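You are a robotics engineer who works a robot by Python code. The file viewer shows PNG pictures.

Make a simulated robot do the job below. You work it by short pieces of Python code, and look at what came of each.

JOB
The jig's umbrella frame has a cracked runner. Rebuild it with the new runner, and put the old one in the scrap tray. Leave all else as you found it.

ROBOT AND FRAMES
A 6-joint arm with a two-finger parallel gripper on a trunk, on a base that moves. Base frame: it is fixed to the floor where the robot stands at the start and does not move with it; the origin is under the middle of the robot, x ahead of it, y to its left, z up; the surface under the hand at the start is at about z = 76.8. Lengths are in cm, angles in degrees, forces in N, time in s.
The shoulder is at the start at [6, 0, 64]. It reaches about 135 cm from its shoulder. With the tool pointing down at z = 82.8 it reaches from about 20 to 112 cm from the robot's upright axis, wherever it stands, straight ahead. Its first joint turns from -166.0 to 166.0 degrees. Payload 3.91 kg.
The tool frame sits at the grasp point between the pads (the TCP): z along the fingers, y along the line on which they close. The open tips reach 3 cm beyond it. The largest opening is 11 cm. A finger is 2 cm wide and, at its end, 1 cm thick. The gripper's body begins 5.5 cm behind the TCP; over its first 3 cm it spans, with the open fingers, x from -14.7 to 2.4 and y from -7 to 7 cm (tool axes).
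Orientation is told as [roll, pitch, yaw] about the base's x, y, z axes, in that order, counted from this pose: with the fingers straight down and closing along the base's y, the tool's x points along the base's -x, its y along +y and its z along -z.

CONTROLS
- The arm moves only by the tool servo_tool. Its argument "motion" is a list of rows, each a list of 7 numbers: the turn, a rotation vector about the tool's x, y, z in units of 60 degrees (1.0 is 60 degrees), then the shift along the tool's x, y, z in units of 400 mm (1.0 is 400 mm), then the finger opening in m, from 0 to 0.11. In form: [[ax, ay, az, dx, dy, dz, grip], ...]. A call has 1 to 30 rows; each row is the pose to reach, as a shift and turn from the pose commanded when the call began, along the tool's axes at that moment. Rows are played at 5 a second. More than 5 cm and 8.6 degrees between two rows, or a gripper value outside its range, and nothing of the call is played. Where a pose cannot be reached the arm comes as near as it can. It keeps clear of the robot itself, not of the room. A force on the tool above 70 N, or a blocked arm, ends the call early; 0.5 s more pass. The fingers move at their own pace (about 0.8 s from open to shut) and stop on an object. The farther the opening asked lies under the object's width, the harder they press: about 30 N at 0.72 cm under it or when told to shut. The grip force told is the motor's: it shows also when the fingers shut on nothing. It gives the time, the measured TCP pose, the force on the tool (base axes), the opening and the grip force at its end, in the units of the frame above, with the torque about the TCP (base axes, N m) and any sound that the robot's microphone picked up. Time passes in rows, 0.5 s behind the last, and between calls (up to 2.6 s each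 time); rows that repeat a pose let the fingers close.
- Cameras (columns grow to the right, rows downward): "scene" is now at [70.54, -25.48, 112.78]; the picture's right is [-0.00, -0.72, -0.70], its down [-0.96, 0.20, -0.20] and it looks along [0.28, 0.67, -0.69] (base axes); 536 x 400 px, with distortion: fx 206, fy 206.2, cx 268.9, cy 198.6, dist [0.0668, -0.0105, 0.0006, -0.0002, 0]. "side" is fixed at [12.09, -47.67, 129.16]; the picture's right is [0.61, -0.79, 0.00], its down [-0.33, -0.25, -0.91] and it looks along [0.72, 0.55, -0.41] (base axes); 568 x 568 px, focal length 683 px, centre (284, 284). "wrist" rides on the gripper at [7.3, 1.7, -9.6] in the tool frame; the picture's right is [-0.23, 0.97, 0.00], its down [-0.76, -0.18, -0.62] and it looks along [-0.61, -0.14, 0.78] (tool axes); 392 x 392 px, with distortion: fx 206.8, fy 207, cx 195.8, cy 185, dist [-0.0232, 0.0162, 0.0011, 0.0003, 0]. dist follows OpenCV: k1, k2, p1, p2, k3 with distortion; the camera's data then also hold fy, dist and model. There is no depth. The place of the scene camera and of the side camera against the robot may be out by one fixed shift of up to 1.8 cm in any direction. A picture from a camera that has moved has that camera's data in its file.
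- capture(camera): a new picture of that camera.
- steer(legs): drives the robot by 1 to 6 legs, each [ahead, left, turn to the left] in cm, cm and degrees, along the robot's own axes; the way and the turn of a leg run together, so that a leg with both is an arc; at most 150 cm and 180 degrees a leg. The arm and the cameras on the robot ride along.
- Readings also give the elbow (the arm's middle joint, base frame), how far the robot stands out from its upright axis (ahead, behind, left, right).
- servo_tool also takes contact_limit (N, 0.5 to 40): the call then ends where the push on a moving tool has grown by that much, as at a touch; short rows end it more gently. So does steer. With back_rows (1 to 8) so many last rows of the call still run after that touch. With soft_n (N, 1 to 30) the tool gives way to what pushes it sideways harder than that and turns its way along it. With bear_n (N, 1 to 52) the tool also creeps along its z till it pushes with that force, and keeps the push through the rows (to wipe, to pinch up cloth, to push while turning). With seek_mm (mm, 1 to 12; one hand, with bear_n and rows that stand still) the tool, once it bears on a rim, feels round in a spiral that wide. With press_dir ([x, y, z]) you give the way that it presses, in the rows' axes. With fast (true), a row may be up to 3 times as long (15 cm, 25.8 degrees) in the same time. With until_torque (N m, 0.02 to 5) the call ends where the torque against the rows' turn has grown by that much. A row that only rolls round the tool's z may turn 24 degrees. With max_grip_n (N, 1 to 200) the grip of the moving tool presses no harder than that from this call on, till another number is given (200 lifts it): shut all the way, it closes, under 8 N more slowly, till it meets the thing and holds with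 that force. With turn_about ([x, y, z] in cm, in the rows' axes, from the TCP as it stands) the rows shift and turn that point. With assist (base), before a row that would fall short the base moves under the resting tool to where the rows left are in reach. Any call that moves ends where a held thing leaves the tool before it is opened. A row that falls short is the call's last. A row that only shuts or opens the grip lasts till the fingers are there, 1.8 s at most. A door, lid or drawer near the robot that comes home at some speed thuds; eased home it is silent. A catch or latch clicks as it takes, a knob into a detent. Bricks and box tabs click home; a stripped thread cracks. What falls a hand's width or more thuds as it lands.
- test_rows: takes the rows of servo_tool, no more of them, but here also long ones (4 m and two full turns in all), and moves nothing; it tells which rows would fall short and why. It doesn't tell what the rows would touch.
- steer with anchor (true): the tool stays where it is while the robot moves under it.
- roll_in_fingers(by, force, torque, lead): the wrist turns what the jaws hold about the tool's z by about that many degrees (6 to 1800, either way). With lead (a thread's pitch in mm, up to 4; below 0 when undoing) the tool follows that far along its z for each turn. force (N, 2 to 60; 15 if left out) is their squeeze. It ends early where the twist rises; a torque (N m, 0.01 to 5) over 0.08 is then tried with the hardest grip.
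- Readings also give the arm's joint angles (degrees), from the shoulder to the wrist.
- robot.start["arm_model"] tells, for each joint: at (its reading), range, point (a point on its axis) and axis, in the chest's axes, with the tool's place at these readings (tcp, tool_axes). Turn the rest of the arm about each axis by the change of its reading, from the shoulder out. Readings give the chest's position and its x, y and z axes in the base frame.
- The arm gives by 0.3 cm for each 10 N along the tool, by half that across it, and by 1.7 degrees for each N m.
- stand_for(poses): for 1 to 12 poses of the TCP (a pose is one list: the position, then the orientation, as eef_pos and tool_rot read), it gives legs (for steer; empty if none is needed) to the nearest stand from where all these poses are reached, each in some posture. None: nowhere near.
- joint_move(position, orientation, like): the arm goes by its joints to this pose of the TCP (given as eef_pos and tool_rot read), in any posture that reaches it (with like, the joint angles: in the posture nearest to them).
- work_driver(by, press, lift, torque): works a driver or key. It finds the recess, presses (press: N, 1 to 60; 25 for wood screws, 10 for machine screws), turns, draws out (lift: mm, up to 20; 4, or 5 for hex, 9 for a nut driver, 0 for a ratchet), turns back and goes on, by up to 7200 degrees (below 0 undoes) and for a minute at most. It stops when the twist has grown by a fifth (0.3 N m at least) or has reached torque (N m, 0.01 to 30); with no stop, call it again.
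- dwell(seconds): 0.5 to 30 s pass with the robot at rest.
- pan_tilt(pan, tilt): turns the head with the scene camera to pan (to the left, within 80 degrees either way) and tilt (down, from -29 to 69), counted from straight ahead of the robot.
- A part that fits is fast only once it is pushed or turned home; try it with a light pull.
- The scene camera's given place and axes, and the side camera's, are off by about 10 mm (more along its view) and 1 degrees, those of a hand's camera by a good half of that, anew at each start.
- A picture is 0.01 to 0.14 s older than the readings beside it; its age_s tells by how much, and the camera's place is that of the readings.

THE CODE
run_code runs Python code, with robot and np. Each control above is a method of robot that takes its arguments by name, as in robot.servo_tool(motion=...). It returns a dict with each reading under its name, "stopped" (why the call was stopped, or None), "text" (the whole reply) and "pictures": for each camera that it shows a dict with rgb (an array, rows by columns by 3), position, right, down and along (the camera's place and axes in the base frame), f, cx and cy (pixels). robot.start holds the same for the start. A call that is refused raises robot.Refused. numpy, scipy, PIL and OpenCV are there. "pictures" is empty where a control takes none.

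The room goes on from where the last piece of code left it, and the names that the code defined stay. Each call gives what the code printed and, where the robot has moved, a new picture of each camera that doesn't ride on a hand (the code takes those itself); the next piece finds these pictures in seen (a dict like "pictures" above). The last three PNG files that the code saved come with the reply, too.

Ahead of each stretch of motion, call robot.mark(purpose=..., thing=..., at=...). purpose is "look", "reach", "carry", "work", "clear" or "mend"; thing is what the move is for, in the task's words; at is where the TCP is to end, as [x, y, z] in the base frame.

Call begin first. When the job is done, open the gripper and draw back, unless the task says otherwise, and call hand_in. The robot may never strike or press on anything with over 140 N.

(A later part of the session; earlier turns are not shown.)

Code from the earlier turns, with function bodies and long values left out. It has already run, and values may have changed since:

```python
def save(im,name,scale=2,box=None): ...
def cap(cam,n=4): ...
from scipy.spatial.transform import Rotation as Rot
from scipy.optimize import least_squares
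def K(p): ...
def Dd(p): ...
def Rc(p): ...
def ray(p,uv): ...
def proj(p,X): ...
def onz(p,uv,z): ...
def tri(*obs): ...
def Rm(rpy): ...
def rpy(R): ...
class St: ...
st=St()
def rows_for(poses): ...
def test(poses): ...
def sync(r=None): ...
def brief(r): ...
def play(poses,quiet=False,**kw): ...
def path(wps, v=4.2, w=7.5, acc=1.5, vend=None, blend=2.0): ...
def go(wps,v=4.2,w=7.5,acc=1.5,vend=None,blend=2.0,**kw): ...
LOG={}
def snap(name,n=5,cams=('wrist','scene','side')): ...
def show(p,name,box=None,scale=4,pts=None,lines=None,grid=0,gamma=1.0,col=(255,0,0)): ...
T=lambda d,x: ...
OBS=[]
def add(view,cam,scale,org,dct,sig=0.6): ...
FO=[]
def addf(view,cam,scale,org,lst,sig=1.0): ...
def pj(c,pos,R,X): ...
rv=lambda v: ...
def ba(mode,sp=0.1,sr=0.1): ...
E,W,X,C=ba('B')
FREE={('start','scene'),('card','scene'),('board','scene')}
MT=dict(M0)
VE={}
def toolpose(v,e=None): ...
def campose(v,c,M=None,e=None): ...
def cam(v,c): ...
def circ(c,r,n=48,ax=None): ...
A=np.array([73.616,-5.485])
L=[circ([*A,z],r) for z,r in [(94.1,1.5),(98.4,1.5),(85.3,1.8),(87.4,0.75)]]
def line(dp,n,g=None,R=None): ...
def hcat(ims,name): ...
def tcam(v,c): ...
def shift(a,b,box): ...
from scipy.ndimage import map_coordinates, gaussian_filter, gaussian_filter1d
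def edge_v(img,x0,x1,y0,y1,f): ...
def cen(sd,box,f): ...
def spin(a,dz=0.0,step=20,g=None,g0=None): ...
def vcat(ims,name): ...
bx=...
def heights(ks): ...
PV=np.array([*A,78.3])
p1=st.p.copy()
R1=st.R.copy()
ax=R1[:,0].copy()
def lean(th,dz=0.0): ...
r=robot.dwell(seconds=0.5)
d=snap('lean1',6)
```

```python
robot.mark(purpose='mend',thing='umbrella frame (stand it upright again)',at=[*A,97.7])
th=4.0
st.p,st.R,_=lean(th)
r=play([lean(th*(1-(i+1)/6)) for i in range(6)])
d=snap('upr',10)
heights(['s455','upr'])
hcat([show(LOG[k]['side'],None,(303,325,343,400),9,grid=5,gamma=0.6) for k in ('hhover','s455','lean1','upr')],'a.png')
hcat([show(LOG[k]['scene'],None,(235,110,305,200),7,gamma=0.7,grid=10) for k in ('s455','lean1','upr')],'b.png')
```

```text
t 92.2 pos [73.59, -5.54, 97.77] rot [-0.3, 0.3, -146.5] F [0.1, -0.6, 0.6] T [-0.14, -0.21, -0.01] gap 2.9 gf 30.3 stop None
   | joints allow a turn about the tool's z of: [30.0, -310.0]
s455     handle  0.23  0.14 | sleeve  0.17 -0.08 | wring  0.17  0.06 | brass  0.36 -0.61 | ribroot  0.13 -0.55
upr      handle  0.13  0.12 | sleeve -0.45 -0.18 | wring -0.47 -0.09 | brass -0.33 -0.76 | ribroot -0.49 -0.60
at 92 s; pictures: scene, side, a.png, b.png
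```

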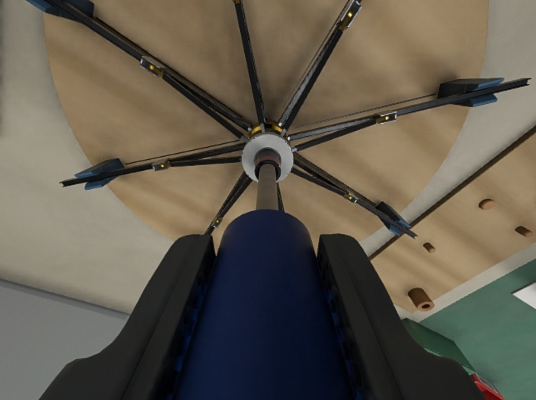

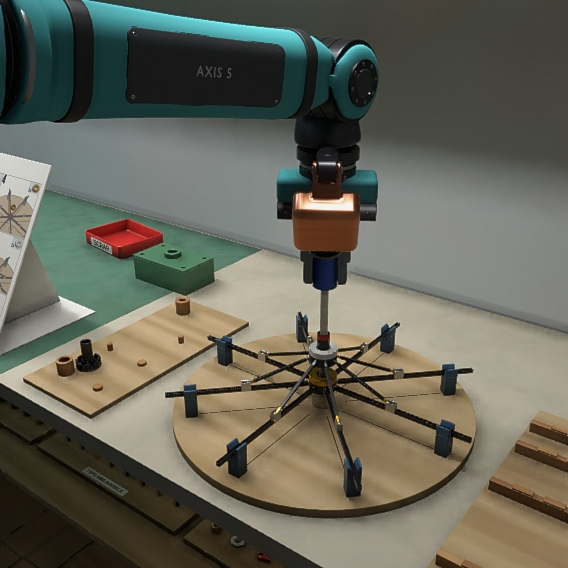

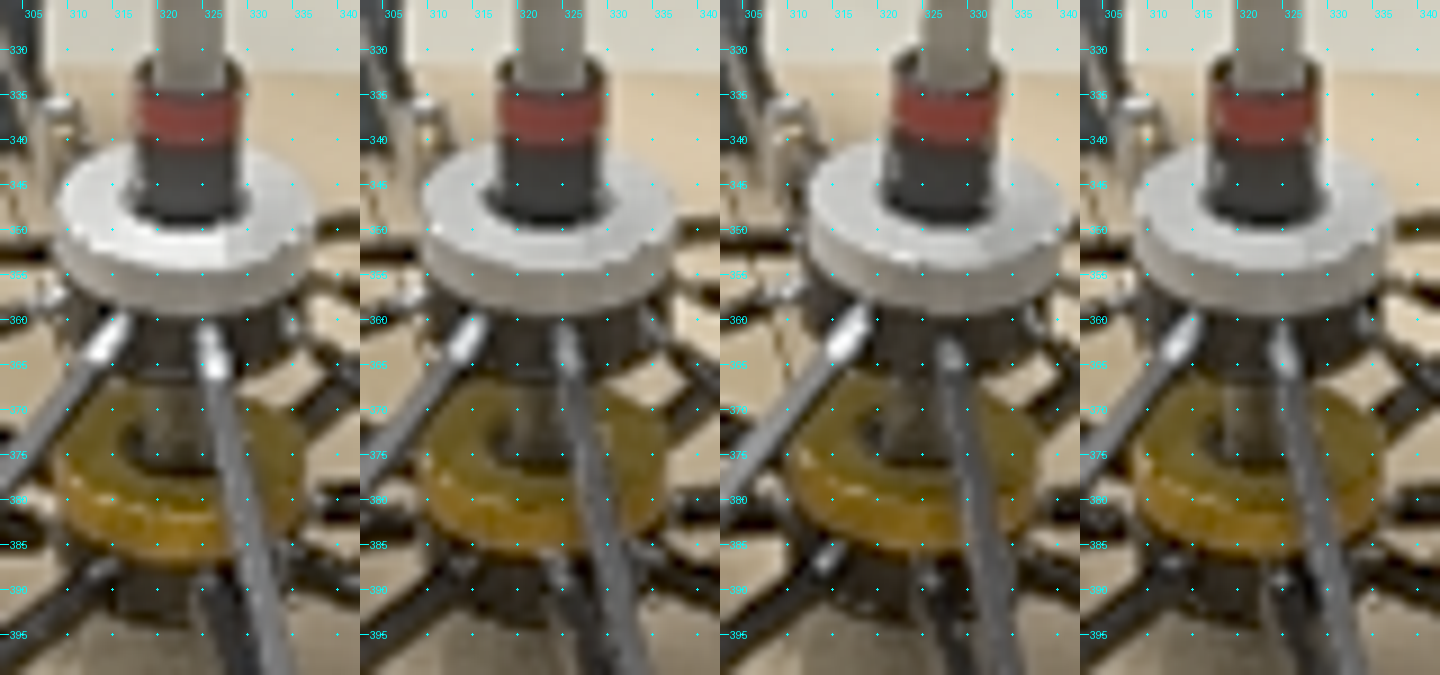

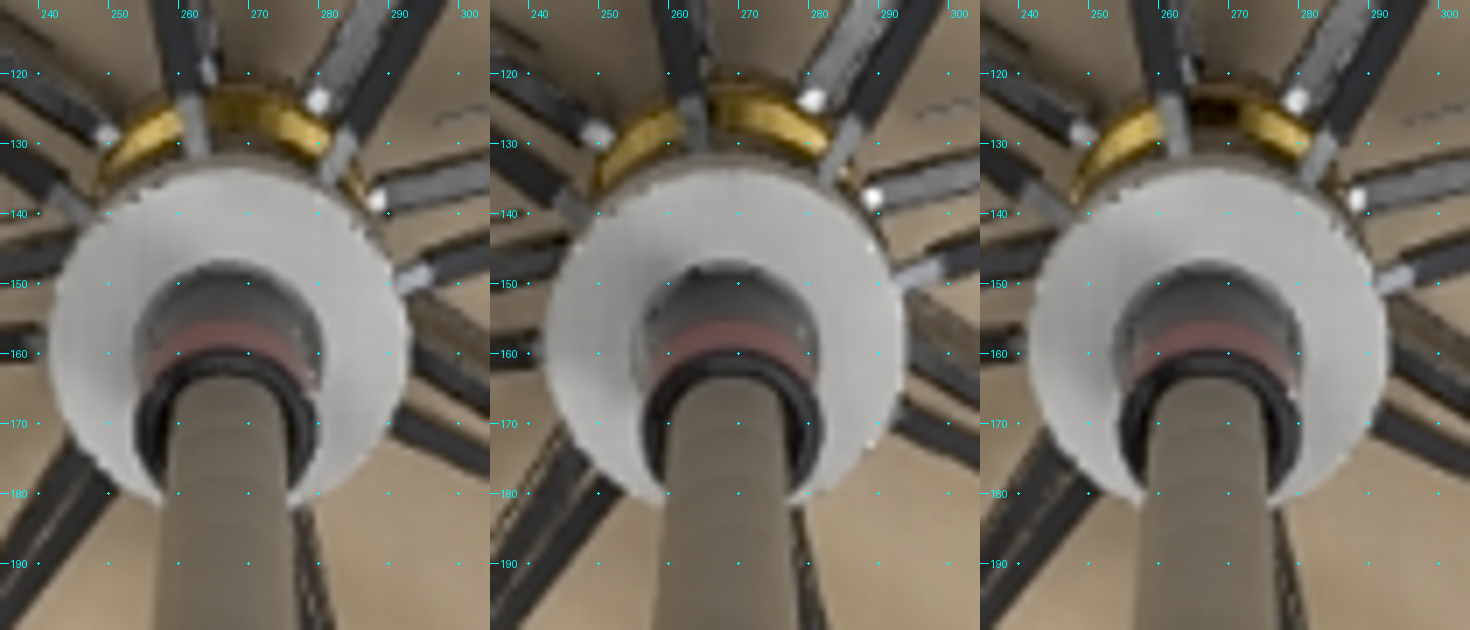

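```python
robot.mark(purpose='work',thing='shaft (check that it is tight)',at=[*A,97.7])
pk=st.p.copy(); Rk=st.R.copy()
r=play([(st.p,rv([0,0,-1.5*(i+1)])@st.R,0.0) for i in range(8)],until_torque=0.15)
r=robot.dwell(seconds=0.5); brief(r); st.last=r
d=snap('tw',6)
hcat([show(LOG[k]['scene'],None,(135,0,405,250),3,gamma=0.7) for k in ('upr','tw')],'b.png')
```

```text
t 95.4 pos [73.7, -5.52, 97.73] rot [-0.2, 0.0, -158.5] F [0.0, -0.7, -0.2] T [-0.01, -0.05, 0.06] gap 2.9 gf 30.0 stop None
   | joints allow a turn about the tool's z of: [10.0, -320.0]
t 96.0 pos [73.69, -5.51, 97.73] rot [-0.2, 0.0, -158.6] F [-0.5, -0.9, -0.6] T [-0.07, -0.05, 0.06] gap 2.9 gf 29.7 stop None
   | mean force: [0.33, 0.05, -0.28]
at 96 s; pictures: scene, side, b.png
```

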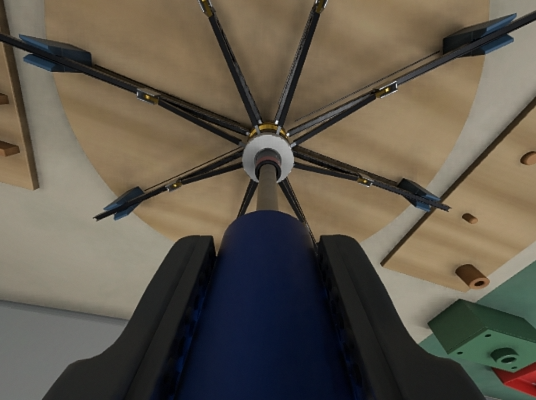

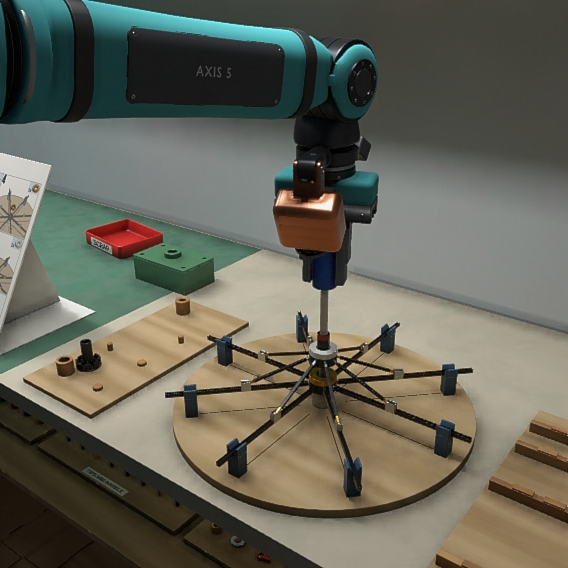

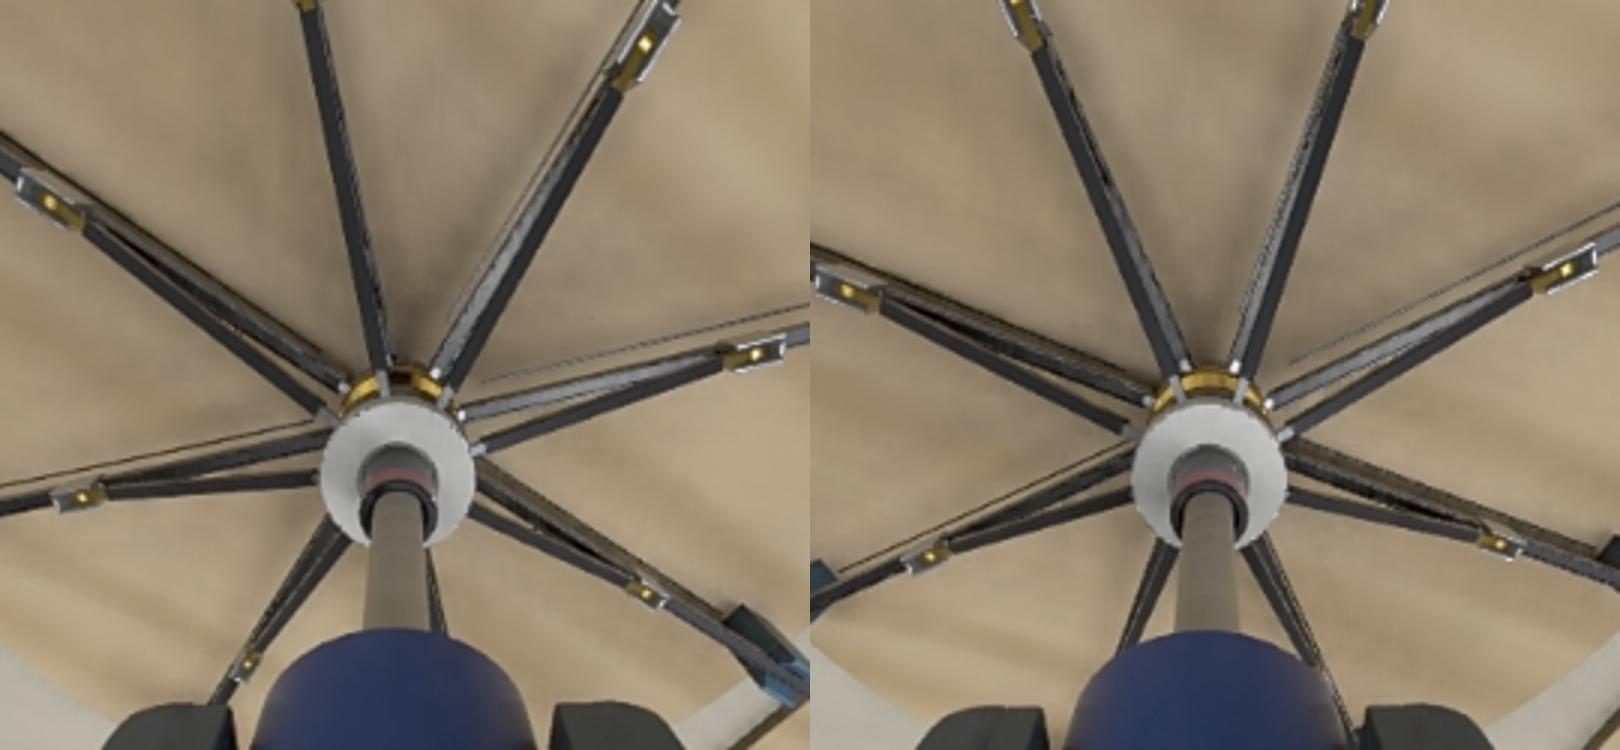

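```python
robot.mark(purpose='work',thing='handle (draw it off the shaft)',at=[*A,98.3])
r=play(line((0,0,0.55),4)+[(st.p+[0,0,0.55],st.R,0.0)]*3)
d=snap('tw_up',8)
heights(['upr','tw','tw_up'])
hcat([show(LOG[k]['side'],None,(303,275,343,400),7,grid=5,gamma=0.6) for k in ('hhover','tw','tw_up')],'a.png')
```

```text
t 97.5 pos [73.65, -5.49, 98.27] rot [-0.1, 0.0, -158.6] F [0.4, -0.4, -2.6] T [-0.05, -0.01, 0.0] gap 2.9 gf 30.1 stop None
   | mean force: [0.16, -0.16, -2.74]
   | joints allow a turn about the tool's z of: [10.0, -320.0]
upr      handle  0.13  0.12 | sleeve -0.45 -0.18 | wring -0.47 -0.09 | brass -0.33 -0.76 | ribroot -0.49 -0.60
tw       handle -0.22 -0.13 | sleeve -0.51 -0.10 | wring -0.47 -0.11 | brass -0.33 -0.76 | ribroot -0.50 -0.63
tw_up    handle -0.31 -3.69 | sleeve -0.37 -3.34 | wring -0.59 -3.41 | brass -0.25 -3.74 | ribroot -0.64 -3.42
at 98 s; pictures: scene, side, a.png
```

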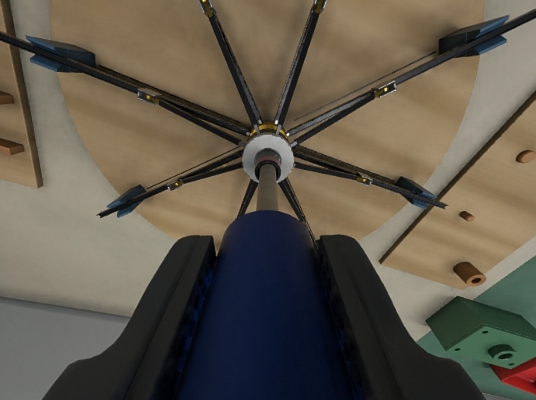

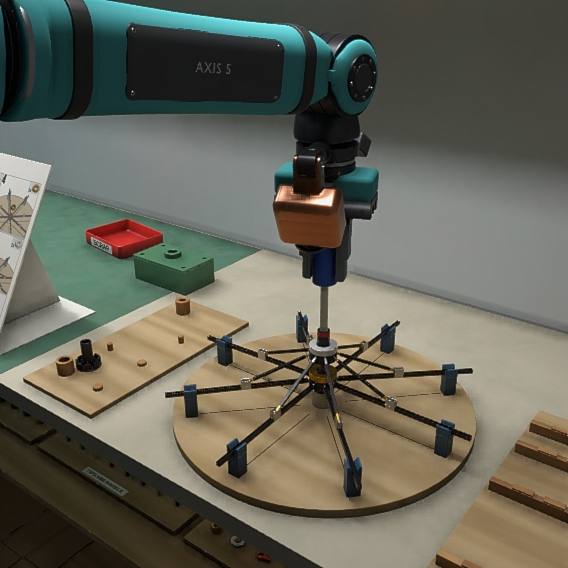

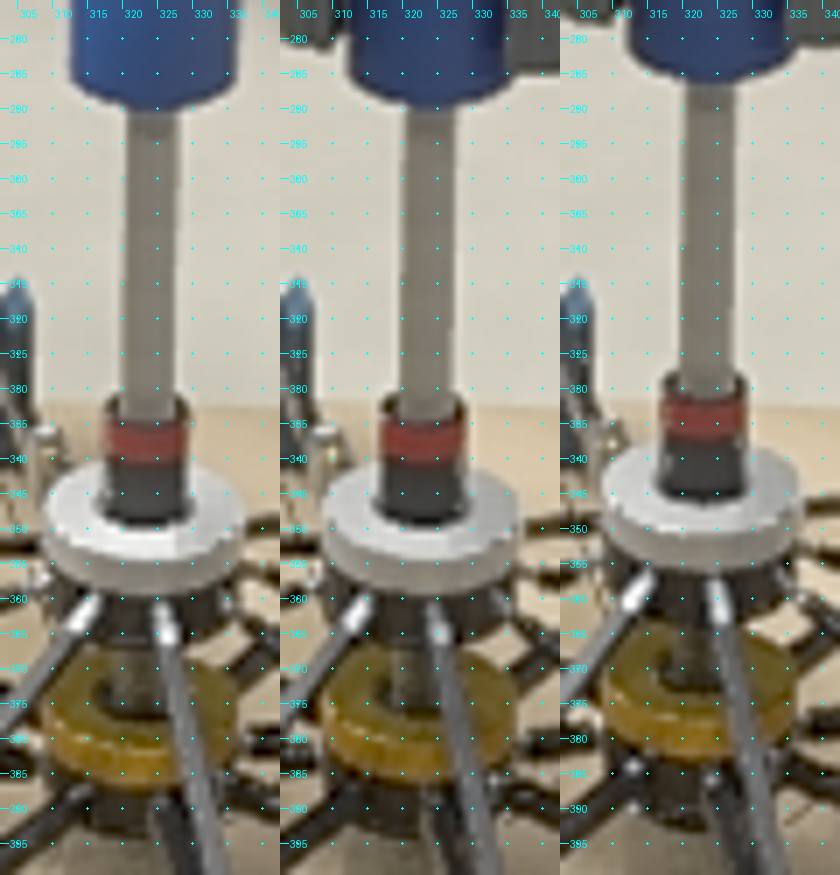

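```python
import time
# static model, in the jig's axes (origin at the jig's centre)
GN=['cx','cy','psi','Rd','zd','zt','zb','bx0','bx1','by0','by1','rx0','rx1','ry0','ry1','ex']
G=dict(cx=73.616,cy=-5.485,psi=0.38,Rd=19.0,zd=77.2,zt=76.0,zb=76.6,bx0=-19.45,bx1=12.4,by0=23.0,by1=37.95,rx0=-19.4,rx1=15.9,ry0=-50.6,ry1=-23.0,ex=-21.5)
def J(P,g=None):
    g=g or G; P=np.array(P,float); c,s_=np.cos(np.radians(g['psi'])),np.sin(np.radians(g['psi']))
    return np.stack([g['cx']+c*P[...,0]-s_*P[...,1],g['cy']+s_*P[...,0]+c*P[...,1],P[...,2]],-1)
def Ji(P):
    P=np.array(P,float); c,s_=np.cos(np.radians(G['psi'])),np.sin(np.radians(G['psi'])); x=P[...,0]-G['cx']; y=P[...,1]-G['cy']
    return np.stack([c*x+s_*y,-s_*x+c*y,P[...,2]],-1)
def model(g):
    # points, tangents, outward normals
    P=[];Tg=[];N=[]
    a=np.radians(np.arange(0,360,3)+1.5); P.append(np.c_[g['Rd']*np.cos(a),g['Rd']*np.sin(a),0*a+g['zd']]); Tg.append(np.c_[-np.sin(a),np.cos(a),0*a]); N.append(np.c_[np.cos(a),np.sin(a),0*a])
    for b in 'br':
        x0,x1,y0,y1=[g[b+k] for k in ('x0','x1','y0','y1')]
        for (p,q,n,m) in [((x0,y0),(x1,y0),(0,-1),32),((x0,y1),(x1,y1),(0,1),32),((x0,y0),(x0,y1),(-1,0),18),((x1,y0),(x1,y1),(1,0),18)]:
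            t=np.linspace(0.04,0.96,m)[:,None]; P.append(np.c_[np.array(p)*(1-t)+np.array(q)*t,np.full(m,g['zb'])]); Tg.append(np.tile([abs(n[1]),abs(n[0]),0.],(m,1))); N.append(np.tile([*n,0.],(m,1)))
    P=np.vstack(P);Tg=np.vstack(Tg);N=np.vstack(N); W_=J(P,g)
    return W_,J(P+Tg,g)-W_,J(P+N,g)-W_
MT['W']=np.array([-0.15,0.15,-1.15])
MT['scene']=(MT['scene'][0]-LOG['board2']['R'].T@MT['W'],MT['scene'][1])
def campose(v,c,M=None,e=None):
    M=M or MT
    if c=='side': return M['side']
    if (v,c) in FREE: return M[v,c]
    p,R=toolpose(v,e); return p+R@M[c][0]+(M['W'] if c=='scene' else 0), M[c][1]@R.T
def mlines(g=None):
    g=g or G; L=[J(circ((0,0,g['zd']),g['Rd'],120),g)]
    for b in 'br':
        x0,x1,y0,y1=[g[b+k] for k in ('x0','x1','y0','y1')]; c=np.array([(x0,y0),(x1,y0),(x1,y1),(x0,y1),(x0,y0)])
        L.append(J(np.vstack([np.c_[np.linspace(c[i],c[i+1],20),np.full(20,g['zb'])] for i in range(4)]),g))
    return L
def clip(p,L):
    out=[]
    for l in L:
        q=(l-p['position'])@Rc(p).T; ok=(q[:,2]>0.5)&(np.hypot(q[:,0],q[:,1])/np.maximum(q[:,2],1e-3)<1.8)
        for seg in np.split(np.arange(len(l)),np.where(np.diff(ok.astype(int)))[0]+1):
            if ok[seg[0]] and len(seg)>1: out.append(l[seg])
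    return out
for n,(v,c) in zip('abc',[('s455','scene'),('hhover','scene'),('hhover','side')]):
    q=cam(v,c); show(q,n+'.png',scale=2.2,lines=clip(q,mlines()))
```

```text
at 98 s; pictures: a.png, b.png, c.png
```

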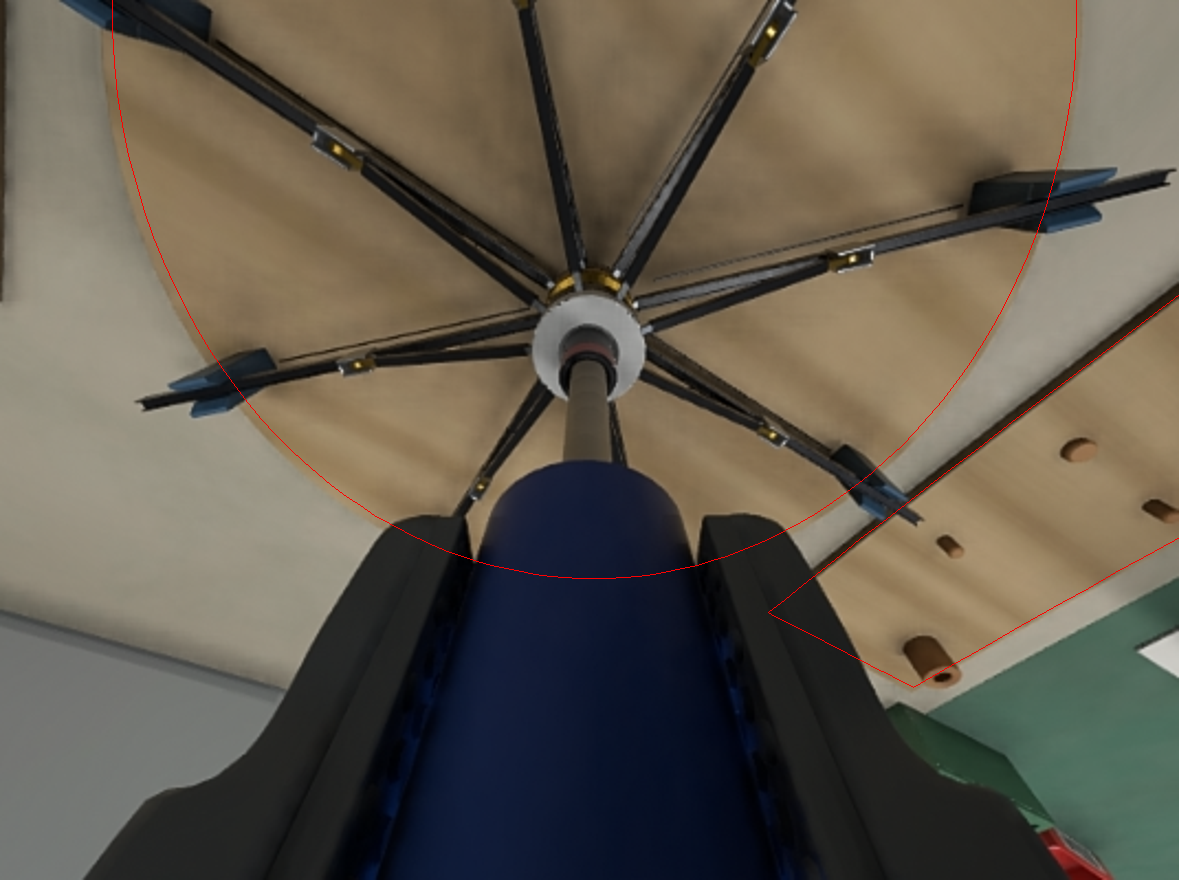

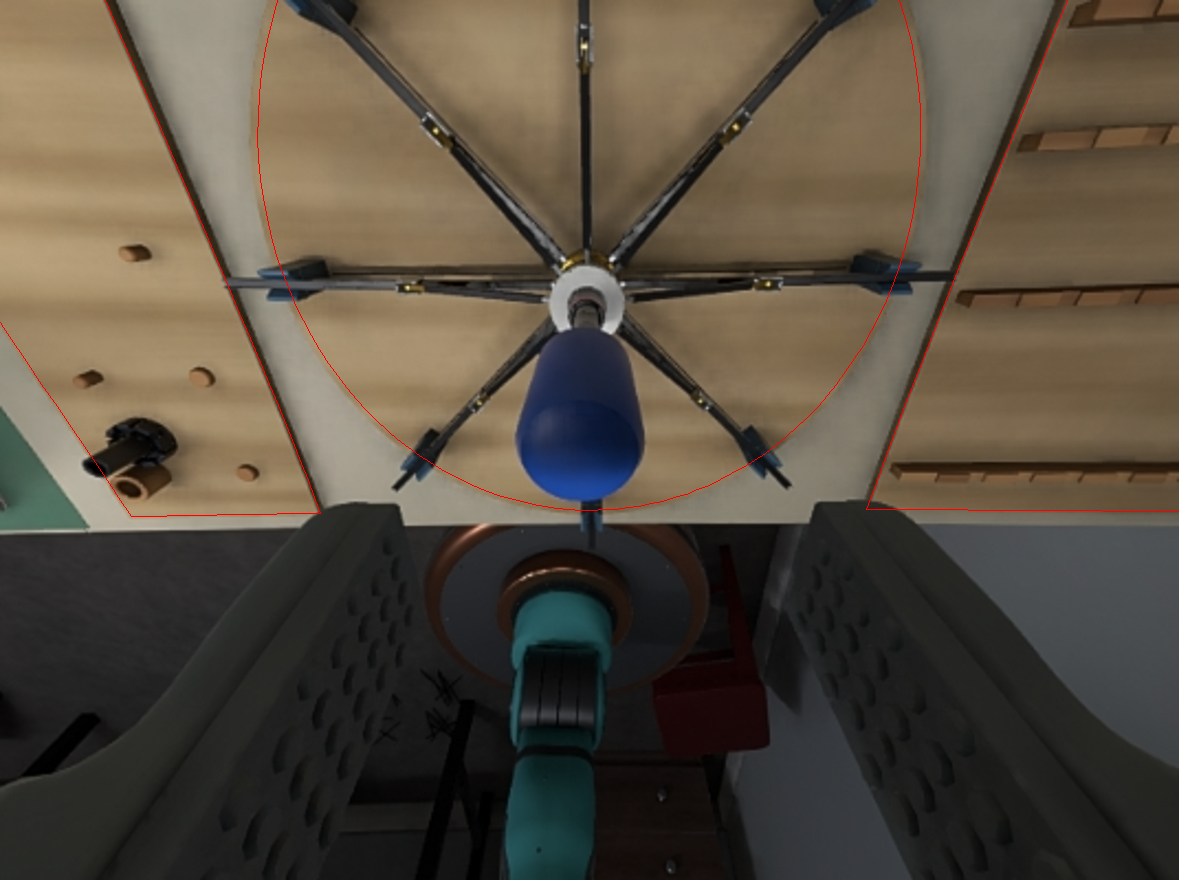

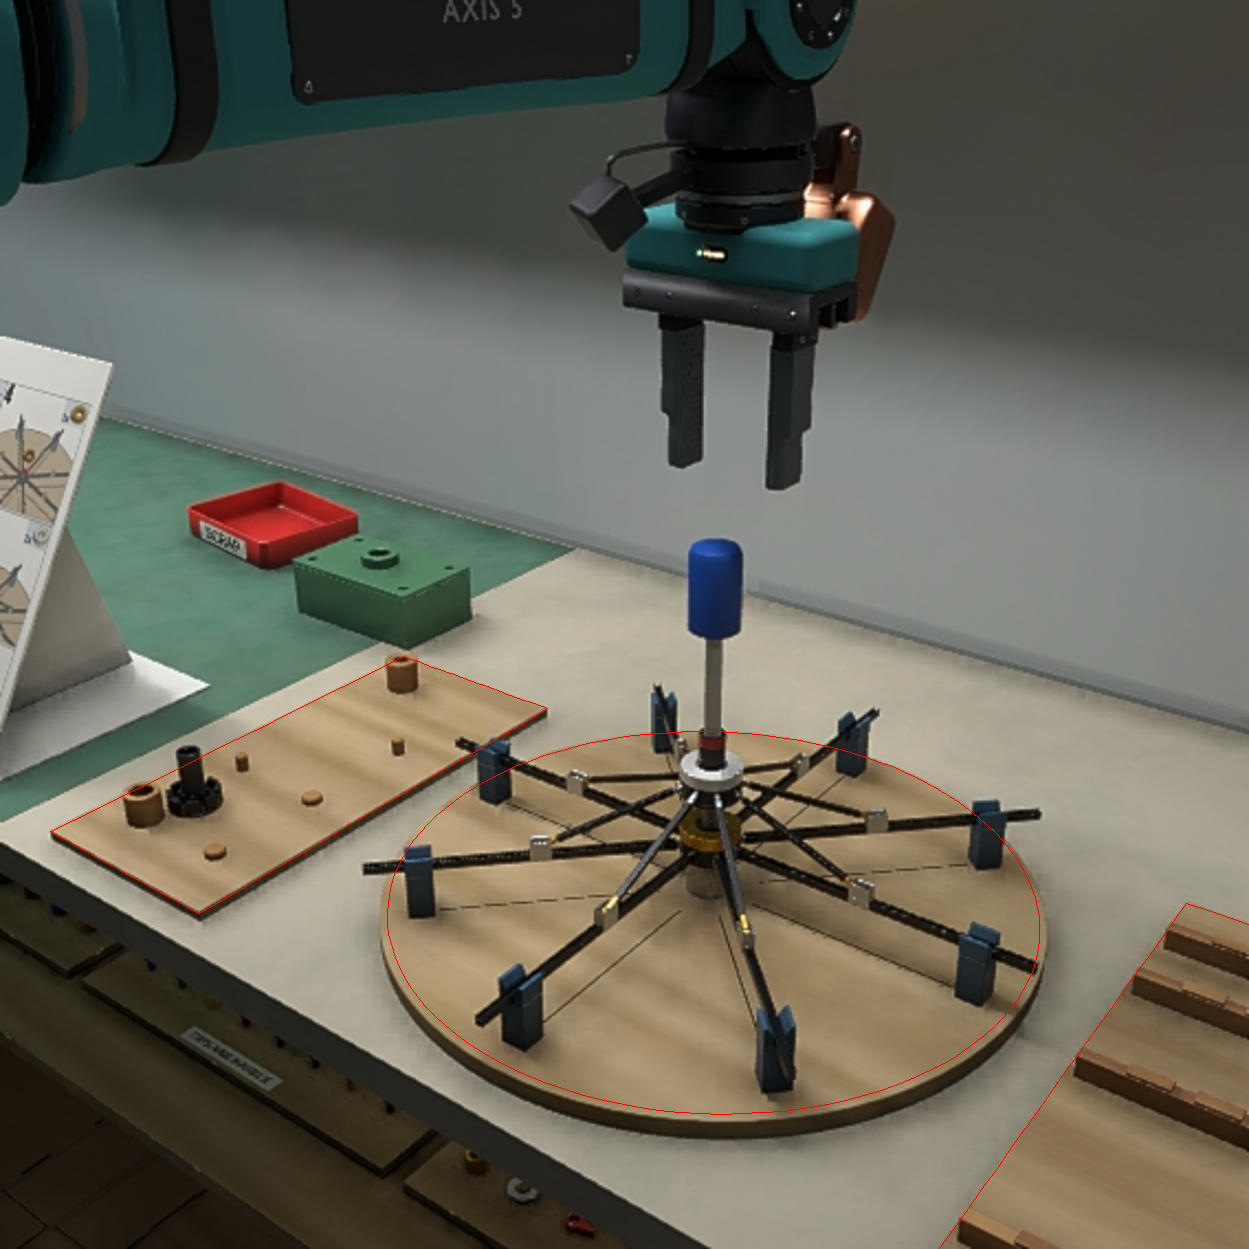

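```python
G.update(Rd=19.4,zd=77.0,zt=75.8)
def sample(img,uv,nn,tt,ss,half=1.5):
    ts=np.linspace(-half,half,5)
    Pp=uv[:,None,None,:]+nn[:,None,None,:]*ss[None,:,None,None]+tt[:,None,None,:]*ts[None,None,:,None]
    return np.stack([map_coordinates(img[...,k],[Pp[...,1],Pp[...,0]],order=1,mode='nearest').mean(2) for k in range(3)],-1)
def measure(v,c,rng=3.0):
    p=LOG[v][c]; pos,R=campose(v,c); P,Tg,N=model(G); H,Wd=p['rgb'].shape[:2]
    q=(P-pos)@R.T; ok=(q[:,2]>1)&(np.hypot(q[:,0],q[:,1])/np.maximum(q[:,2],1e-3)<1.7)
    idx=np.where(ok)[0]; P,Tg,N=P[idx],Tg[idx],N[idx]
    uv=pj(p,pos,R,P); tt=pj(p,pos,R,P+0.05*Tg)-uv; tt/=np.linalg.norm(tt,axis=1)[:,None]; nn=np.c_[-tt[:,1],tt[:,0]]
    nn*=np.sign(((pj(p,pos,R,P+0.05*N)-uv)*nn).sum(1))[:,None]
    Pb=P.copy(); Pb[:,2]=G['zt']; wv=((pj(p,pos,R,Pb)-uv)*nn).sum(1)
    bl=2.0 if c=='wrist' else 1.0
    m=rng+3*bl; ss=np.arange(-m-4,m+4.01,0.25); S=sample(p['rgb'],uv,nn,tt,ss); out=[]
    for i in range(len(idx)):
        if not(m<uv[i,0]<Wd-m and m<uv[i,1]<H-m): continue
        pr=S[i]; L=pr.mean(1); ch=(pr[:,0]-pr[:,2])/(pr.sum(1)+5)
        if wv[i]<-0.1: f=ch; fr=0; s0=0; thr=0.035
        elif wv[i]>2.6*bl: f=L/L[np.abs(ss+m).argmin()]; fr=0; s0=0; thr=0.3
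        elif wv[i]>1.0: f=None; fr=0.5; s0=wv[i]/2
        else: continue
        win=np.where(np.abs(ss-s0)<=rng)[0]; k=int(2.0*bl/0.25)
        if f is not None:
            g=-gaussian_filter1d(f,3,order=1); j=win[g[win].argmax()]
            if j in (win[0],win[-1]) or f[j-k]-f[j+k]<thr: continue
            if wv[i]<0 and not(0.65<L[j+k+2]/L[j-k-2]<1.5 and abs(L[j+k+6]/L[j+k]-1)<0.12): continue
        else:
            g=gaussian_filter1d(L,3*bl,order=2); j=win[g[win].argmax()]; k+=int(wv[i]/2/0.25)
            if j in (win[0],win[-1]) or j+k>=len(L) or L[j]>0.85*min(L[j-k],L[j+k]) or not(0.65<L[j+k]/L[j-k]<1.5): continue
        if ch[j-k-2]<0.07 or L[j-k-2]<55 or abs(L[max(0,j-k-6)]/L[j-k]-1)>0.15: continue
        s=ss[j]+0.25*0.5*(g[j-1]-g[j+1])/(g[j-1]-2*g[j]+g[j+1])
        out.append((idx[i],fr,*(uv[i]+s*nn[i]),*nn[i]))
    return np.array(out).reshape(-1,6)
def eres(v,c,m,P,zt,M=None,e=None):
    pos,R=campose(v,c,M,e); X=P[m[:,0].astype(int)].copy(); X[:,2]+=m[:,1]*(zt-X[:,2])
    return ((pj(LOG[v][c],pos,R,X)-m[:,2:4])*m[:,4:6]).sum(1)
from scipy.sparse import lil_matrix
LM={k:np.array(v) for k,v in X.items() if k[0] in 'PN'}
FP=np.array([0.92,3.0,0.08]); EXTRA=[]
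def bundle(views,rng=3.0,verbose=True):
    global FP
    ms={(v,c):measure(v,c,rng) for v in views for c in ('scene','wrist') if (v,c)!=('card','scene')}; ms['hhover','side']=measure('hhover','side',rng)
    mk=['scene','wrist','side',('start','scene'),('board','scene')]; ln=sorted(LM); gn=GN[:-1]
    obs=[o for o in OBS if o[2] in LM and (o[0] in views) and o[0]!='card']; fo=[o for o in FO if o[0] in views]
    n0=len(gn); n1=n0+6*len(mk); n2=n1+6; n3=n2+3*len(ln)
    def un(x):
        g=dict(zip(gn,x[:n0])); M=dict(MT)
        for i,k in enumerate(mk): e=x[n0+6*i:n0+6*i+6]; M[k]=(MT[k][0]+e[:3],rv(e[3:])@MT[k][1])
        M['W']=x[n1:n1+3]; return g,M,x[n1+3:n2],dict(zip(ln,x[n2:n3].reshape(-1,3))),dict(zip(views,x[n3:].reshape(-1,6)))
    def res(x):
        g,M,f,Lm,V=un(x); P=model(g)[0]; r=[]
        for (v,c),m in ms.items(): r.append(eres(v,c,m,P,g['zt'],M,V.get(v))/(0.5 if c=='wrist' else 0.35))
        for v,c,n,uv,s in obs: r.append((pj(LOG[v][c],*campose(v,c,M,V[v]),Lm[n])[0]-uv)/s)
        for v,c,(sx,sy,oy),uv,s in fo:
            p,R=toolpose(v,V[v]); r.append((pj(LOG[v][c],*campose(v,c,M,V[v]),p+R@[sx*f[0],sy*(LOG[v]['gap']/2+f[2]+oy),f[1]])[0]-uv)/s)
        r.append((f-[1,3,0])/[.1,.02,.05]); r.append((x[n3:].reshape(-1,6)/[.08,.08,.06,.14,.14,.14]).ravel()); r.append(x[n0:n1]/3)
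        return np.concatenate(r)
    x0=np.r_[[G[k] for k in gn],np.zeros(6*len(mk)),MT['W'],FP,np.ravel([LM[k] for k in ln]),np.ravel([VE.get(v,np.zeros(6)) for v in views])]
    s=least_squares(res,x0,loss='soft_l1',f_scale=1.5,max_nfev=8,x_scale=0.1)
    g,M,FP,Lm,V=un(s.x); G.update(g); MT.update(M); LM.update(Lm); VE.update(V)
    if verbose:
        P=model(G)[0]; print('cost',s.cost,{k:round(v,3) for k,v in G.items()}); print('scene',MT['scene'][0],'wrist',MT['wrist'][0],'W',MT['W'],'FP',FP)
        for v in views: print('%-8s'%v,V[v],[(c,len(ms[v,c]),round(1.48*np.median(np.abs(eres(v,c,ms[v,c],P,G['zt']))),2)) for c in ('scene','wrist') if len(ms.get((v,c),[]))])
    return ms
VW=['start','board','board2','hhover','hgrip','hturn','hturn2','u150b','reg0','s160b','s455','lean1','tw']
t0=time.time(); ms=bundle(VW,4.0,False); ms=bundle(VW,2.0); print(time.time()-t0)
for k,v in LM.items(): print(k,v,Ji(v))
```

```text
cost 230.0699433719932 {'cx': np.float64(73.721), 'cy': np.float64(-5.546), 'psi': np.float64(0.479), 'Rd': np.float64(19.469), 'zd': np.float64(77.121), 'zt': np.float64(76.092), 'zb': np.float64(76.748), 'bx0': np.float64(-19.454), 'bx1': np.float64(12.439), 'by0': np.float64(23.0), 'by1': np.float64(37.949), 'rx0': np.float64(-19.428), 'rx1': np.float64(15.959), 'ry0': np.float64(-50.922), 'ry1': np.float64(-22.986), 'ex': -21.5}
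scene [-4.651  0.051 -2.769] wrist [  7.404   1.215 -10.517] W [-0.153  0.098 -1.169] FP [0.925 3.005 0.087]
start    [ 0.002 -0.079  0.031 -0.095 -0.072  0.017] [('scene', 161, np.float64(0.11)), ('wrist', 86, np.float64(0.14))]
board    [ 0.047  0.023 -0.064  0.015 -0.016 -0.014] [('scene', 119, np.float64(0.18)), ('wrist', 114, np.float64(0.12))]
board2   [ 0.063 -0.025 -0.111  0.037 -0.021 -0.048] [('scene', 52, np.float64(0.2)), ('wrist', 112, np.float64(0.14))]
hhover   [ 0.028 -0.067  0.096 -0.03  -0.089  0.028] [('scene', 175, np.float64(0.14)), ('wrist', 125, np.float64(0.17))]
hgrip    [-0.033  0.126 -0.038 -0.031  0.025  0.05 ] [('scene', 119, np.float64(0.09)), ('wrist', 105, np.float64(0.09))]
hturn    [-0.054  0.031  0.066  0.077  0.056 -0.056] [('scene', 99, np.float64(0.09)), ('wrist', 109, np.float64(0.12))]
hturn2   [-0.017 -0.101 -0.043  0.003  0.035 -0.004] [('scene', 82, np.float64(0.13)), ('wrist', 85, np.float64(0.08))]
u150b    [-0.092  0.046 -0.018 -0.071 -0.085  0.057] [('scene', 108, np.float64(0.11)), ('wrist', 95, np.float64(0.13))]
reg0     [ 0.002 -0.043 -0.032  0.014  0.046  0.116] [('scene', 121, np.float64(0.08)), ('wrist', 105, np.float64(0.12))]
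s160b    [ 0.022  0.051 -0.036  0.062 -0.011 -0.067] [('scene', 72, np.float64(0.1)), ('wrist', 102, np.float64(0.11))]
s455     [-0.065 -0.006  0.042  0.06   0.139  0.061] [('scene', 88, np.float64(0.1)), ('wrist', 88, np.float64(0.08))]
lean1    [ 0.026  0.115 -0.     0.141  0.027  0.048] [('scene', 91, np.float64(0.09)), ('wrist', 90, np.float64(0.12))]
tw       [-0.018  0.031  0.052 -0.085 -0.025 -0.089] [('scene', 106, np.float64(0.09)), ('wrist', 94, np.float64(0.11))]
20.73198938369751
NR [61.593 27.24  80.83 ] [-11.854  32.886  80.83 ]
P1 [58.573 21.345 77.119] [-14.923  27.016  77.119]
P2 [66.532 21.405 77.167] [-6.963 27.01  77.167]
P3 [66.456 28.357 77.804] [-6.981 33.962 77.804]
P4 [74.494 21.453 77.751] [ 0.999 26.991 77.751]
P5 [81.907 28.507 79.212] [ 8.47  33.983 79.212]
P6 [58.525 28.359 78.876] [-14.912  34.031  78.876]
at 98 s; pictures: none, as the robot has not moved
```

```python
def localize(v,cams=('scene','wrist'),prior=None,verbose=True):
    VE[v]=np.zeros(6); P=model(G)[0]
    for rng in (4.0,2.0):
        ms={c:measure(v,c,rng) for c in cams}
        f=lambda e:np.concatenate([eres(v,c,m,P,G['zt'],None,e)/(0.4 if c=='wrist' else 0.3) for c,m in ms.items()]+[e/np.array([.08,.08,.06,.12,.12,.12])])
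        s=least_squares(f,VE[v],loss='soft_l1',f_scale=1.5); VE[v]=s.x
    sd=np.sqrt(np.diag(np.linalg.inv(s.jac.T@s.jac))); p,R=toolpose(v)
    if verbose: print('loc',v,'e',VE[v],'sd',sd,[(c,len(m),round(float(1.48*np.median(np.abs(eres(v,c,m,P,G['zt'])))),2)) for c,m in ms.items() if len(m)],'\n   true',p,rpy(R),'cmd',st.p,rpy(st.R))
    return p,R
def boxes(g):
    h=g*50
    return {'f+':((-1,h,0.3),(1,h+1,3)),'f-':((-1,-h-1,0.3),(1,-h,3)),'F+':((-1,h,-6),(1,h+1.6,0.3)),'F-':((-1,-h-1.6,-6),(1,-h,0.3)),
     'body':((-2.4,-7,-11),(2.4,7,-5.5)),'motor':((-4.6,-3,-10),(-2.4,3,-6)),'wrist':((-4,-4,-16),(4,4,-11)),'j5':((-6,-6,-26),(6,6,-16)),
     'head':((-8.5,-3.2,-6),(-4.1,3.2,-3.2)),'head2':((-10.6,-3.2,-11),(-4.1,3.2,-6)),'neck':((-9.6,-1.3,-15),(-3,1.3,-11)),'wcam':((6.4,-0.3,-13),(10,3.6,-9.2)),'wbr':((3,0,-13.5),(8,2.6,-11.2))}
def cylpts(c,r,z0,z1,dz=0.4): return np.vstack([circ((c[0],c[1],z),r,16) for z in np.linspace(z0,z1,max(2,int((z1-z0)/dz)+1))])
def radial(k,r,z,t=0.0):
    a=np.radians(45*k); r=np.asarray(r,float); return J(np.stack([r*np.cos(a)-t*np.sin(a),r*np.sin(a)+t*np.cos(a),z+0*r],-1))
def env(handle=True,ring=True,strs=range(8),runner=True):
    C_=(G['cx'],G['cy']); E={'shaft':cylpts(C_,0.5,81,96.2,0.2),'brass':cylpts(C_,1.8,80.3,81.1)}
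    if handle: E['handle']=np.vstack([cylpts(C_,1.5,94.2,99.0),circ((*C_,99),0.7),circ((*C_,94.2),1.0)])
    if runner: E['runner']=np.vstack([cylpts(C_,0.75,84.7,87.5),cylpts(C_,1.75,83.6,84.7)])
    if ring: E['ring']=cylpts(C_,1.8,84.8,85.4)
    r=np.arange(2,20.3,0.4); E['ribs']=np.vstack([radial(k,r,80.0+0.04*r,t) for k in range(8) for t in(-.25,.25)])
    E['clevis']=np.vstack([radial(k,np.array([9,9.6,10.2]),81.7,t) for k in range(8) for t in(-.35,.35)])
    E['posts']=np.vstack([radial(k,np.array([15.8,16.5,17.2]),81.6,t) for k in range(8) for t in(-.8,.8)])
    r=np.arange(1.8,9.4,0.3)
    for k in strs: E['s%d'%k]=radial(k,r,84.6-0.4*(r-1.3))
    xs,ys=np.meshgrid(np.arange(53,112,1.5),np.arange(-60,90,1.5)); E['bench']=np.c_[xs.ravel(),ys.ravel(),np.full(xs.size,77.2)]
    E['board']=np.vstack([cylpts(LM['P5'],1.1,77,79.3),cylpts(LM['P6'],1.3,77,79),cylpts(LM['NR'],0.75,77,80.9)])
    E['card']=np.array([(56+14*t,y,76+29*t) for t in np.linspace(0,1,30) for y in np.arange(41,82,2)])
    xs,ys=np.meshgrid(np.arange(87,97,1),np.arange(32,46,1)); E['green']=np.c_[xs.ravel(),ys.ravel(),np.full(xs.size,82.5)]
    return E
def clearance(poses,E,skip=(),top=6,lim=2.5):
    out={}
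    for i,(p,R,g) in enumerate(poses):
        B=boxes(g)
        for en,P in E.items():
            Q=(P-p)@R
            if np.abs(Q).max(1).min()>30: continue
            for bn,(lo,hi) in B.items():
                if (bn[0].lower(),en) in skip: continue
                dd=np.maximum(np.array(lo)-Q,Q-np.array(hi)); dist=(np.linalg.norm(np.maximum(dd,0),axis=1)+np.minimum(dd.max(1),0)).min()
                if dist<out.get((bn,en),(lim,))[0]: out[bn,en]=(round(float(dist),2),i)
    print('clear:',sorted([(v,k) for k,v in out.items()])[:top])
p,R=localize('tw_up')
C_=np.array([G['cx'],G['cy']])
az=np.radians(-67.5+G['psi']); dW=np.array([np.cos(az),np.sin(az),0]); UP=np.array([0,0,1.])
def Rw(phi):
    f=np.radians(phi); z=dW*np.sin(f)-UP*np.cos(f); y=dW*np.cos(f)+UP*np.sin(f); return np.c_[np.cross(y,z),y,z]
xW=Rw(0)[:,0]; C3=np.array([*C_,0])
st.p,st.R=p,R
wp=[(C3+[0,0,97.75],st.R,0.0)]
wps=[(C3+[0,0,103.6],Rw(0),0.042),(C3-6.5*dW+0.8*xW+[0,0,102.5],Rw(30),0.04),(C3-8*dW+1.6*xW+[0,0,94.5],Rw(72),0.036),(C3-5.5*dW+1.9*xW+[0,0,90.85],Rw(90),0.034)]
st.g=0.042; ps=path(wps,v=3.5,blend=2.5); st.g=0.0
print(len(ps)); clearance(ps,env()); test(ps[:30])
```

```text
loc tw_up e [ 0.019  0.037 -0.019 -0.015 -0.01  -0.111] sd [0.023 0.016 0.004 0.022 0.038 0.023] [('scene', 109, 0.1), ('wrist', 97, 0.1)] 
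   true [73.669 -5.453 98.251] [  -0.082    0.003 -158.711] cmd [73.616 -5.485 98.25 ] [   0.     0.  -158.5]
16
clear: [((0.51, 0), ('F+', 'handle')), ((0.51, 0), ('f+', 'handle')), ((0.65, 1), ('f-', 'handle')), ((0.69, 0), ('F-', 'handle')), ((1.51, 0), ('f+', 'shaft')), ((1.69, 0), ('f-', 'shaft'))]
would fall short: row 8, 9, 10, 11, 12, 13, 14, 15, 16 (row 8: joint 6 at its end (1 is at the shoulder); short by 1.4 cm and 7.0 degrees; another posture of the arm reaches the last pose; with assist the robot looks for a place from which the rows are in reach)
at 98 s; pictures: scene, side
```

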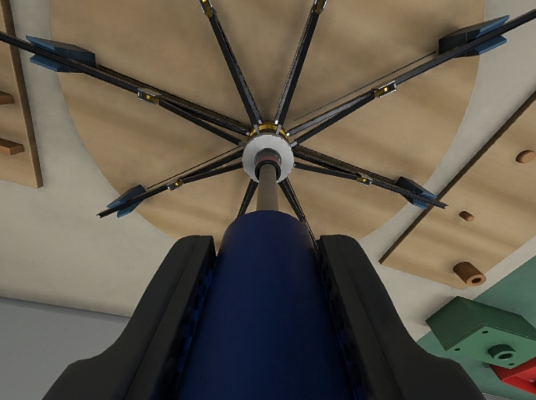

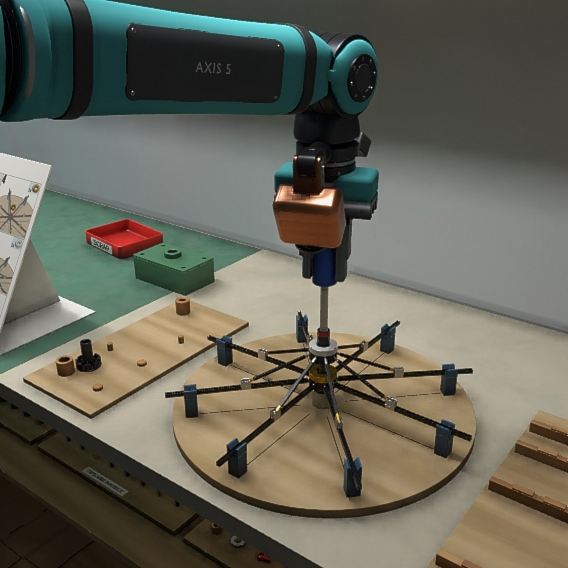

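```python
AM=robot.start['arm_model']; JI=[0,1,3,4,5,6]
QA=np.array(AM['at'])[JI]; AX=np.array(AM['axis'])[JI]; AX/=np.linalg.norm(AX,axis=1)[:,None]; PT=np.array(AM['point'])[JI]; RG=np.array(AM['range'])[JI]
TA=np.array(AM['tool_axes']).T; u_,_,v_=np.linalg.svd(TA); TA=u_@v_
CH=np.array([6.15,0,63.9]); CR=rv([0,0.18,0])
def fk(q,full=False):
    R=np.eye(3); t=np.zeros(3); pts=[]; axs=[]
    for i in range(6):
        pts.append(CH+CR@(R@PT[i]+t)); axs.append(CR@R@AX[i])
        Q=rv(AX[i]*(q[i]-QA[i])); t=R@(PT[i]-Q@PT[i])+t; R=R@Q
    p=CH+CR@(R@np.array(AM['tcp'])+t); Rt=CR@R@TA
    return (p,Rt,np.array(pts),np.array(axs)) if full else (p,Rt)
def ik(p,R,q):
    q=np.array(q,float)
    for it in range(30):
        p0,R0_,pts,axs=fk(q,True); e=np.r_[p-p0,20*Rot.from_matrix(R@R0_.T).as_rotvec()]
        if np.abs(e).max()<1e-3: break
        Jm=np.vstack([np.cross(axs,p0-pts).T,20*axs.T]); dq=np.degrees(np.linalg.solve(Jm.T@Jm+0.01*np.eye(6),Jm.T@e)); q+=dq/max(1,np.abs(dq).max()/15)
    return q
def qnow(): return np.array(st.last['joint angles'])[JI]
def jpath(ps,q=None,verbose=True):
    q=qnow() if q is None else q; Q=[q]
    for p,R,g in ps: Q.append(ik(p,R,Q[-1]))
    Q=np.array(Q)
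    if verbose: print('q end',Q[-1].round(0),'margin',np.minimum(Q-RG[:,0],RG[:,1]-Q).min(0).round(0),'maxstep',np.abs(np.diff(Q,axis=0)).max(0).round(0),'min|q5|',np.abs(Q[:,4]).min().round(0))
    return Q
print(fk(qnow())[0],rpy(fk(qnow())[1]),st.last['eef_pos'],st.last['tool_rot'])
def wedge_plan(azd,sg):
    az=np.radians(azd+G['psi']); d=np.array([np.cos(az),np.sin(az),0])
    def Rw(phi):
        f=np.radians(phi); z=d*np.sin(f)-UP*np.cos(f); y=sg*(d*np.cos(f)+UP*np.sin(f)); return np.c_[np.cross(y,z),y,z]
    x=Rw(0)[:,0]; y0=rpy(st.R)[2]; dy=(rpy(Rw(0))[2]-y0)%360
    Ry=lambda t,phi:Rw(phi)@rv([0,0,dy*(1-t)])
    wps=[(C3+[0,0,103.8],Ry(0.35,0),0.046),(C3-2.5*d+[0,0,104],Ry(0.7,10),0.044),(C3-7*d+0.8*x+[0,0,102],Rw(35),0.04),(C3-8*d+1.6*x+[0,0,94.5],Rw(72),0.036),(C3-5.5*d+1.9*x+[0,0,90.85],Rw(90),0.034)]
    return wps,Rw,d,x,dy
for azd,sg in [(-22.5,1),(22.5,1),(67.5,1),(-45,1),(-67.5,-1),(-112.5,-1),(45,1)]:
    wps,Rw,dW,xW,dy=wedge_plan(azd,sg); st.g=0.044; ps=path(wps,v=3.5,blend=2.5); st.g=0
    print(azd,sg,round(dy),len(ps),end=' '); Q=jpath(ps); print('    elbow,wrist',fk(Q[-1],True)[2][[2,4]].round(0).tolist())
```

```text
[73.294 -5.39  98.508] [   0.052    0.175 -158.712] [73.65, -5.49, 98.27] [-0.1, 0.0, -158.6]
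-22.5 1 47 19 q end [  -8.   -4.  135. -139.   49.  241.] margin [156.  72.  12.  25.  29. -69.] maxstep [ 1.  3.  5. 24.  8. 23.] min|q5| 26.0
    elbow,wrist [[6.0, 0.0, 123.0], [50.0, 6.0, 91.0]]
22.5 1 92 24 q end [ 18.  -3. 135. 127.  55. -53.] margin [145.  73.  12.  37.  28.  18.] maxstep [ 2.  3.  5. 17.  6. 16.] min|q5| 38.0
    elbow,wrist [[7.0, -0.0, 123.0], [49.0, -14.0, 91.0]]
67.5 1 137 29 q end [ 27.  12. 116.  87.  94. -38.] margin [135.  88.  31.  77.  21.  18.] maxstep [2. 2. 3. 8. 3. 9.] min|q5| 80.0
    elbow,wrist [[21.0, -8.0, 121.0], [62.0, -29.0, 91.0]]
-45 1 24 17 q end [ -15.    3.  127. -111.   68.  225.] margin [147.  79.  20.  53.  29. -53.] maxstep [ 3.  2.  4. 12.  5. 11.] min|q5| 53.0
    elbow,wrist [[14.0, 2.0, 123.0], [57.0, 14.0, 91.0]]
-67.5 -1 182 35 q end [-17.   8. 121. -93.  86.  39.] margin [145.  85.  26.  71.  27.  18.] maxstep [2. 2. 4. 8. 3. 7.] min|q5| 73.0
    elbow,wrist [[19.0, 4.0, 122.0], [62.0, 18.0, 91.0]]
-112.5 -1 137 29 q end [-14.  25.  97. -69. 120.  38.] margin [149.  92.  50.  95.  -5.  18.] maxstep [1. 2. 3. 6. 3. 7.] min|q5| 82.0
    elbow,wrist [[34.0, 7.0, 116.0], [82.0, 19.0, 91.0]]
45 1 114 26 q end [ 25.   4. 127. 103.  76. -42.] margin [137.  81.  20.  61.  28.  18.] maxstep [ 2.  2.  4. 10.  4. 10.] min|q5| 63.0
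    elbow,wrist [[14.0, -4.0, 123.0], [54.0, -23.0, 91.0]]
at 98 s; pictures: none, as the robot has not moved
```

```python
st.p=st.p+[0,0,0.08]
robot.mark(purpose='clear',thing='handle (set the frame down and let go)',at=[*C_,103.8])
r=play(line(np.r_[C_,97.78]-st.p,3,R=Rm((0,0,rpy(st.R)[2])))+[(np.r_[C_,97.78],Rm((0,0,rpy(st.R)[2])),0.046)])
wps,Rw,dW,xW,dy=wedge_plan(-67.5,-1)
ps1=spin(160,dz=6.0,step=21)
sp,sR=st.p,st.R; st.p,st.R=ps1[-1][:2]
ps2=path([(C3-6.5*dW+0.8*xW+[0,0,103],Rw(28),0.04),(C3-8*dW+1.6*xW+[0,0,94.5],Rw(72),0.036),(C3-5.5*dW+1.9*xW+[0,0,90.85],Rw(90),0.034)],v=3.8,w=8,blend=2.5)
st.p,st.R=sp,sR
ps=ps1+ps2; print(len(ps)); clearance(ps,env()); jpath(ps)
robot.mark(purpose='reach',thing='handle (fingers between the runner and the handle)',at=ps[-1][0].tolist())
r=play(ps)
d=snap('w0',8); localize('w0')
L=[circ([*C_,z],r_) for z,r_ in [(94.2,1.5),(98.5,1.5),(85.4,1.8),(84.75,1.8),(87.5,0.75),(83.6,1.75),(81.0,1.8)]]
show(cam('w0','scene'),'a.png',scale=3,lines=L,gamma=0.7,grid=50)
show(cam('w0','wrist'),'b.png',(0,0,392,260),scale=3,lines=L)
```

```text
t 98.6 pos [73.63, -5.61, 97.66] rot [-0.3, 0.0, -158.6] F [0.2, 0.1, 0.3] T [0.01, -0.01, 0.02] gap 4.6 gf 0.0 stop None
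   | joints allow a turn about the tool's z of: [10.0, -320.0]
25
clear: [((0.8, 1), ('F+', 'handle')), ((0.8, 1), ('F-', 'handle')), ((0.8, 1), ('f+', 'handle')), ((0.8, 1), ('f-', 'handle')), ((1.8, 0), ('f+', 'shaft')), ((1.8, 0), ('f-', 'shaft'))]
q end [-17.   8. 121. -93.  86.  39.] margin [145.  85.  26.  71.  27.  18.] maxstep [ 3.  2.  4.  9.  3. 18.] min|q5| 73.0
Traceback (most recent call last):
  File "code46", line 12, in <module>
    r=play(ps)
  File "code5", line 13, in play
    r=robot.servo_tool(motion=rows_for(poses),**kw); st.last=r
Refused: row 2 steps farther than a row can; nothing moved
at 99 s; pictures: scene, side
```

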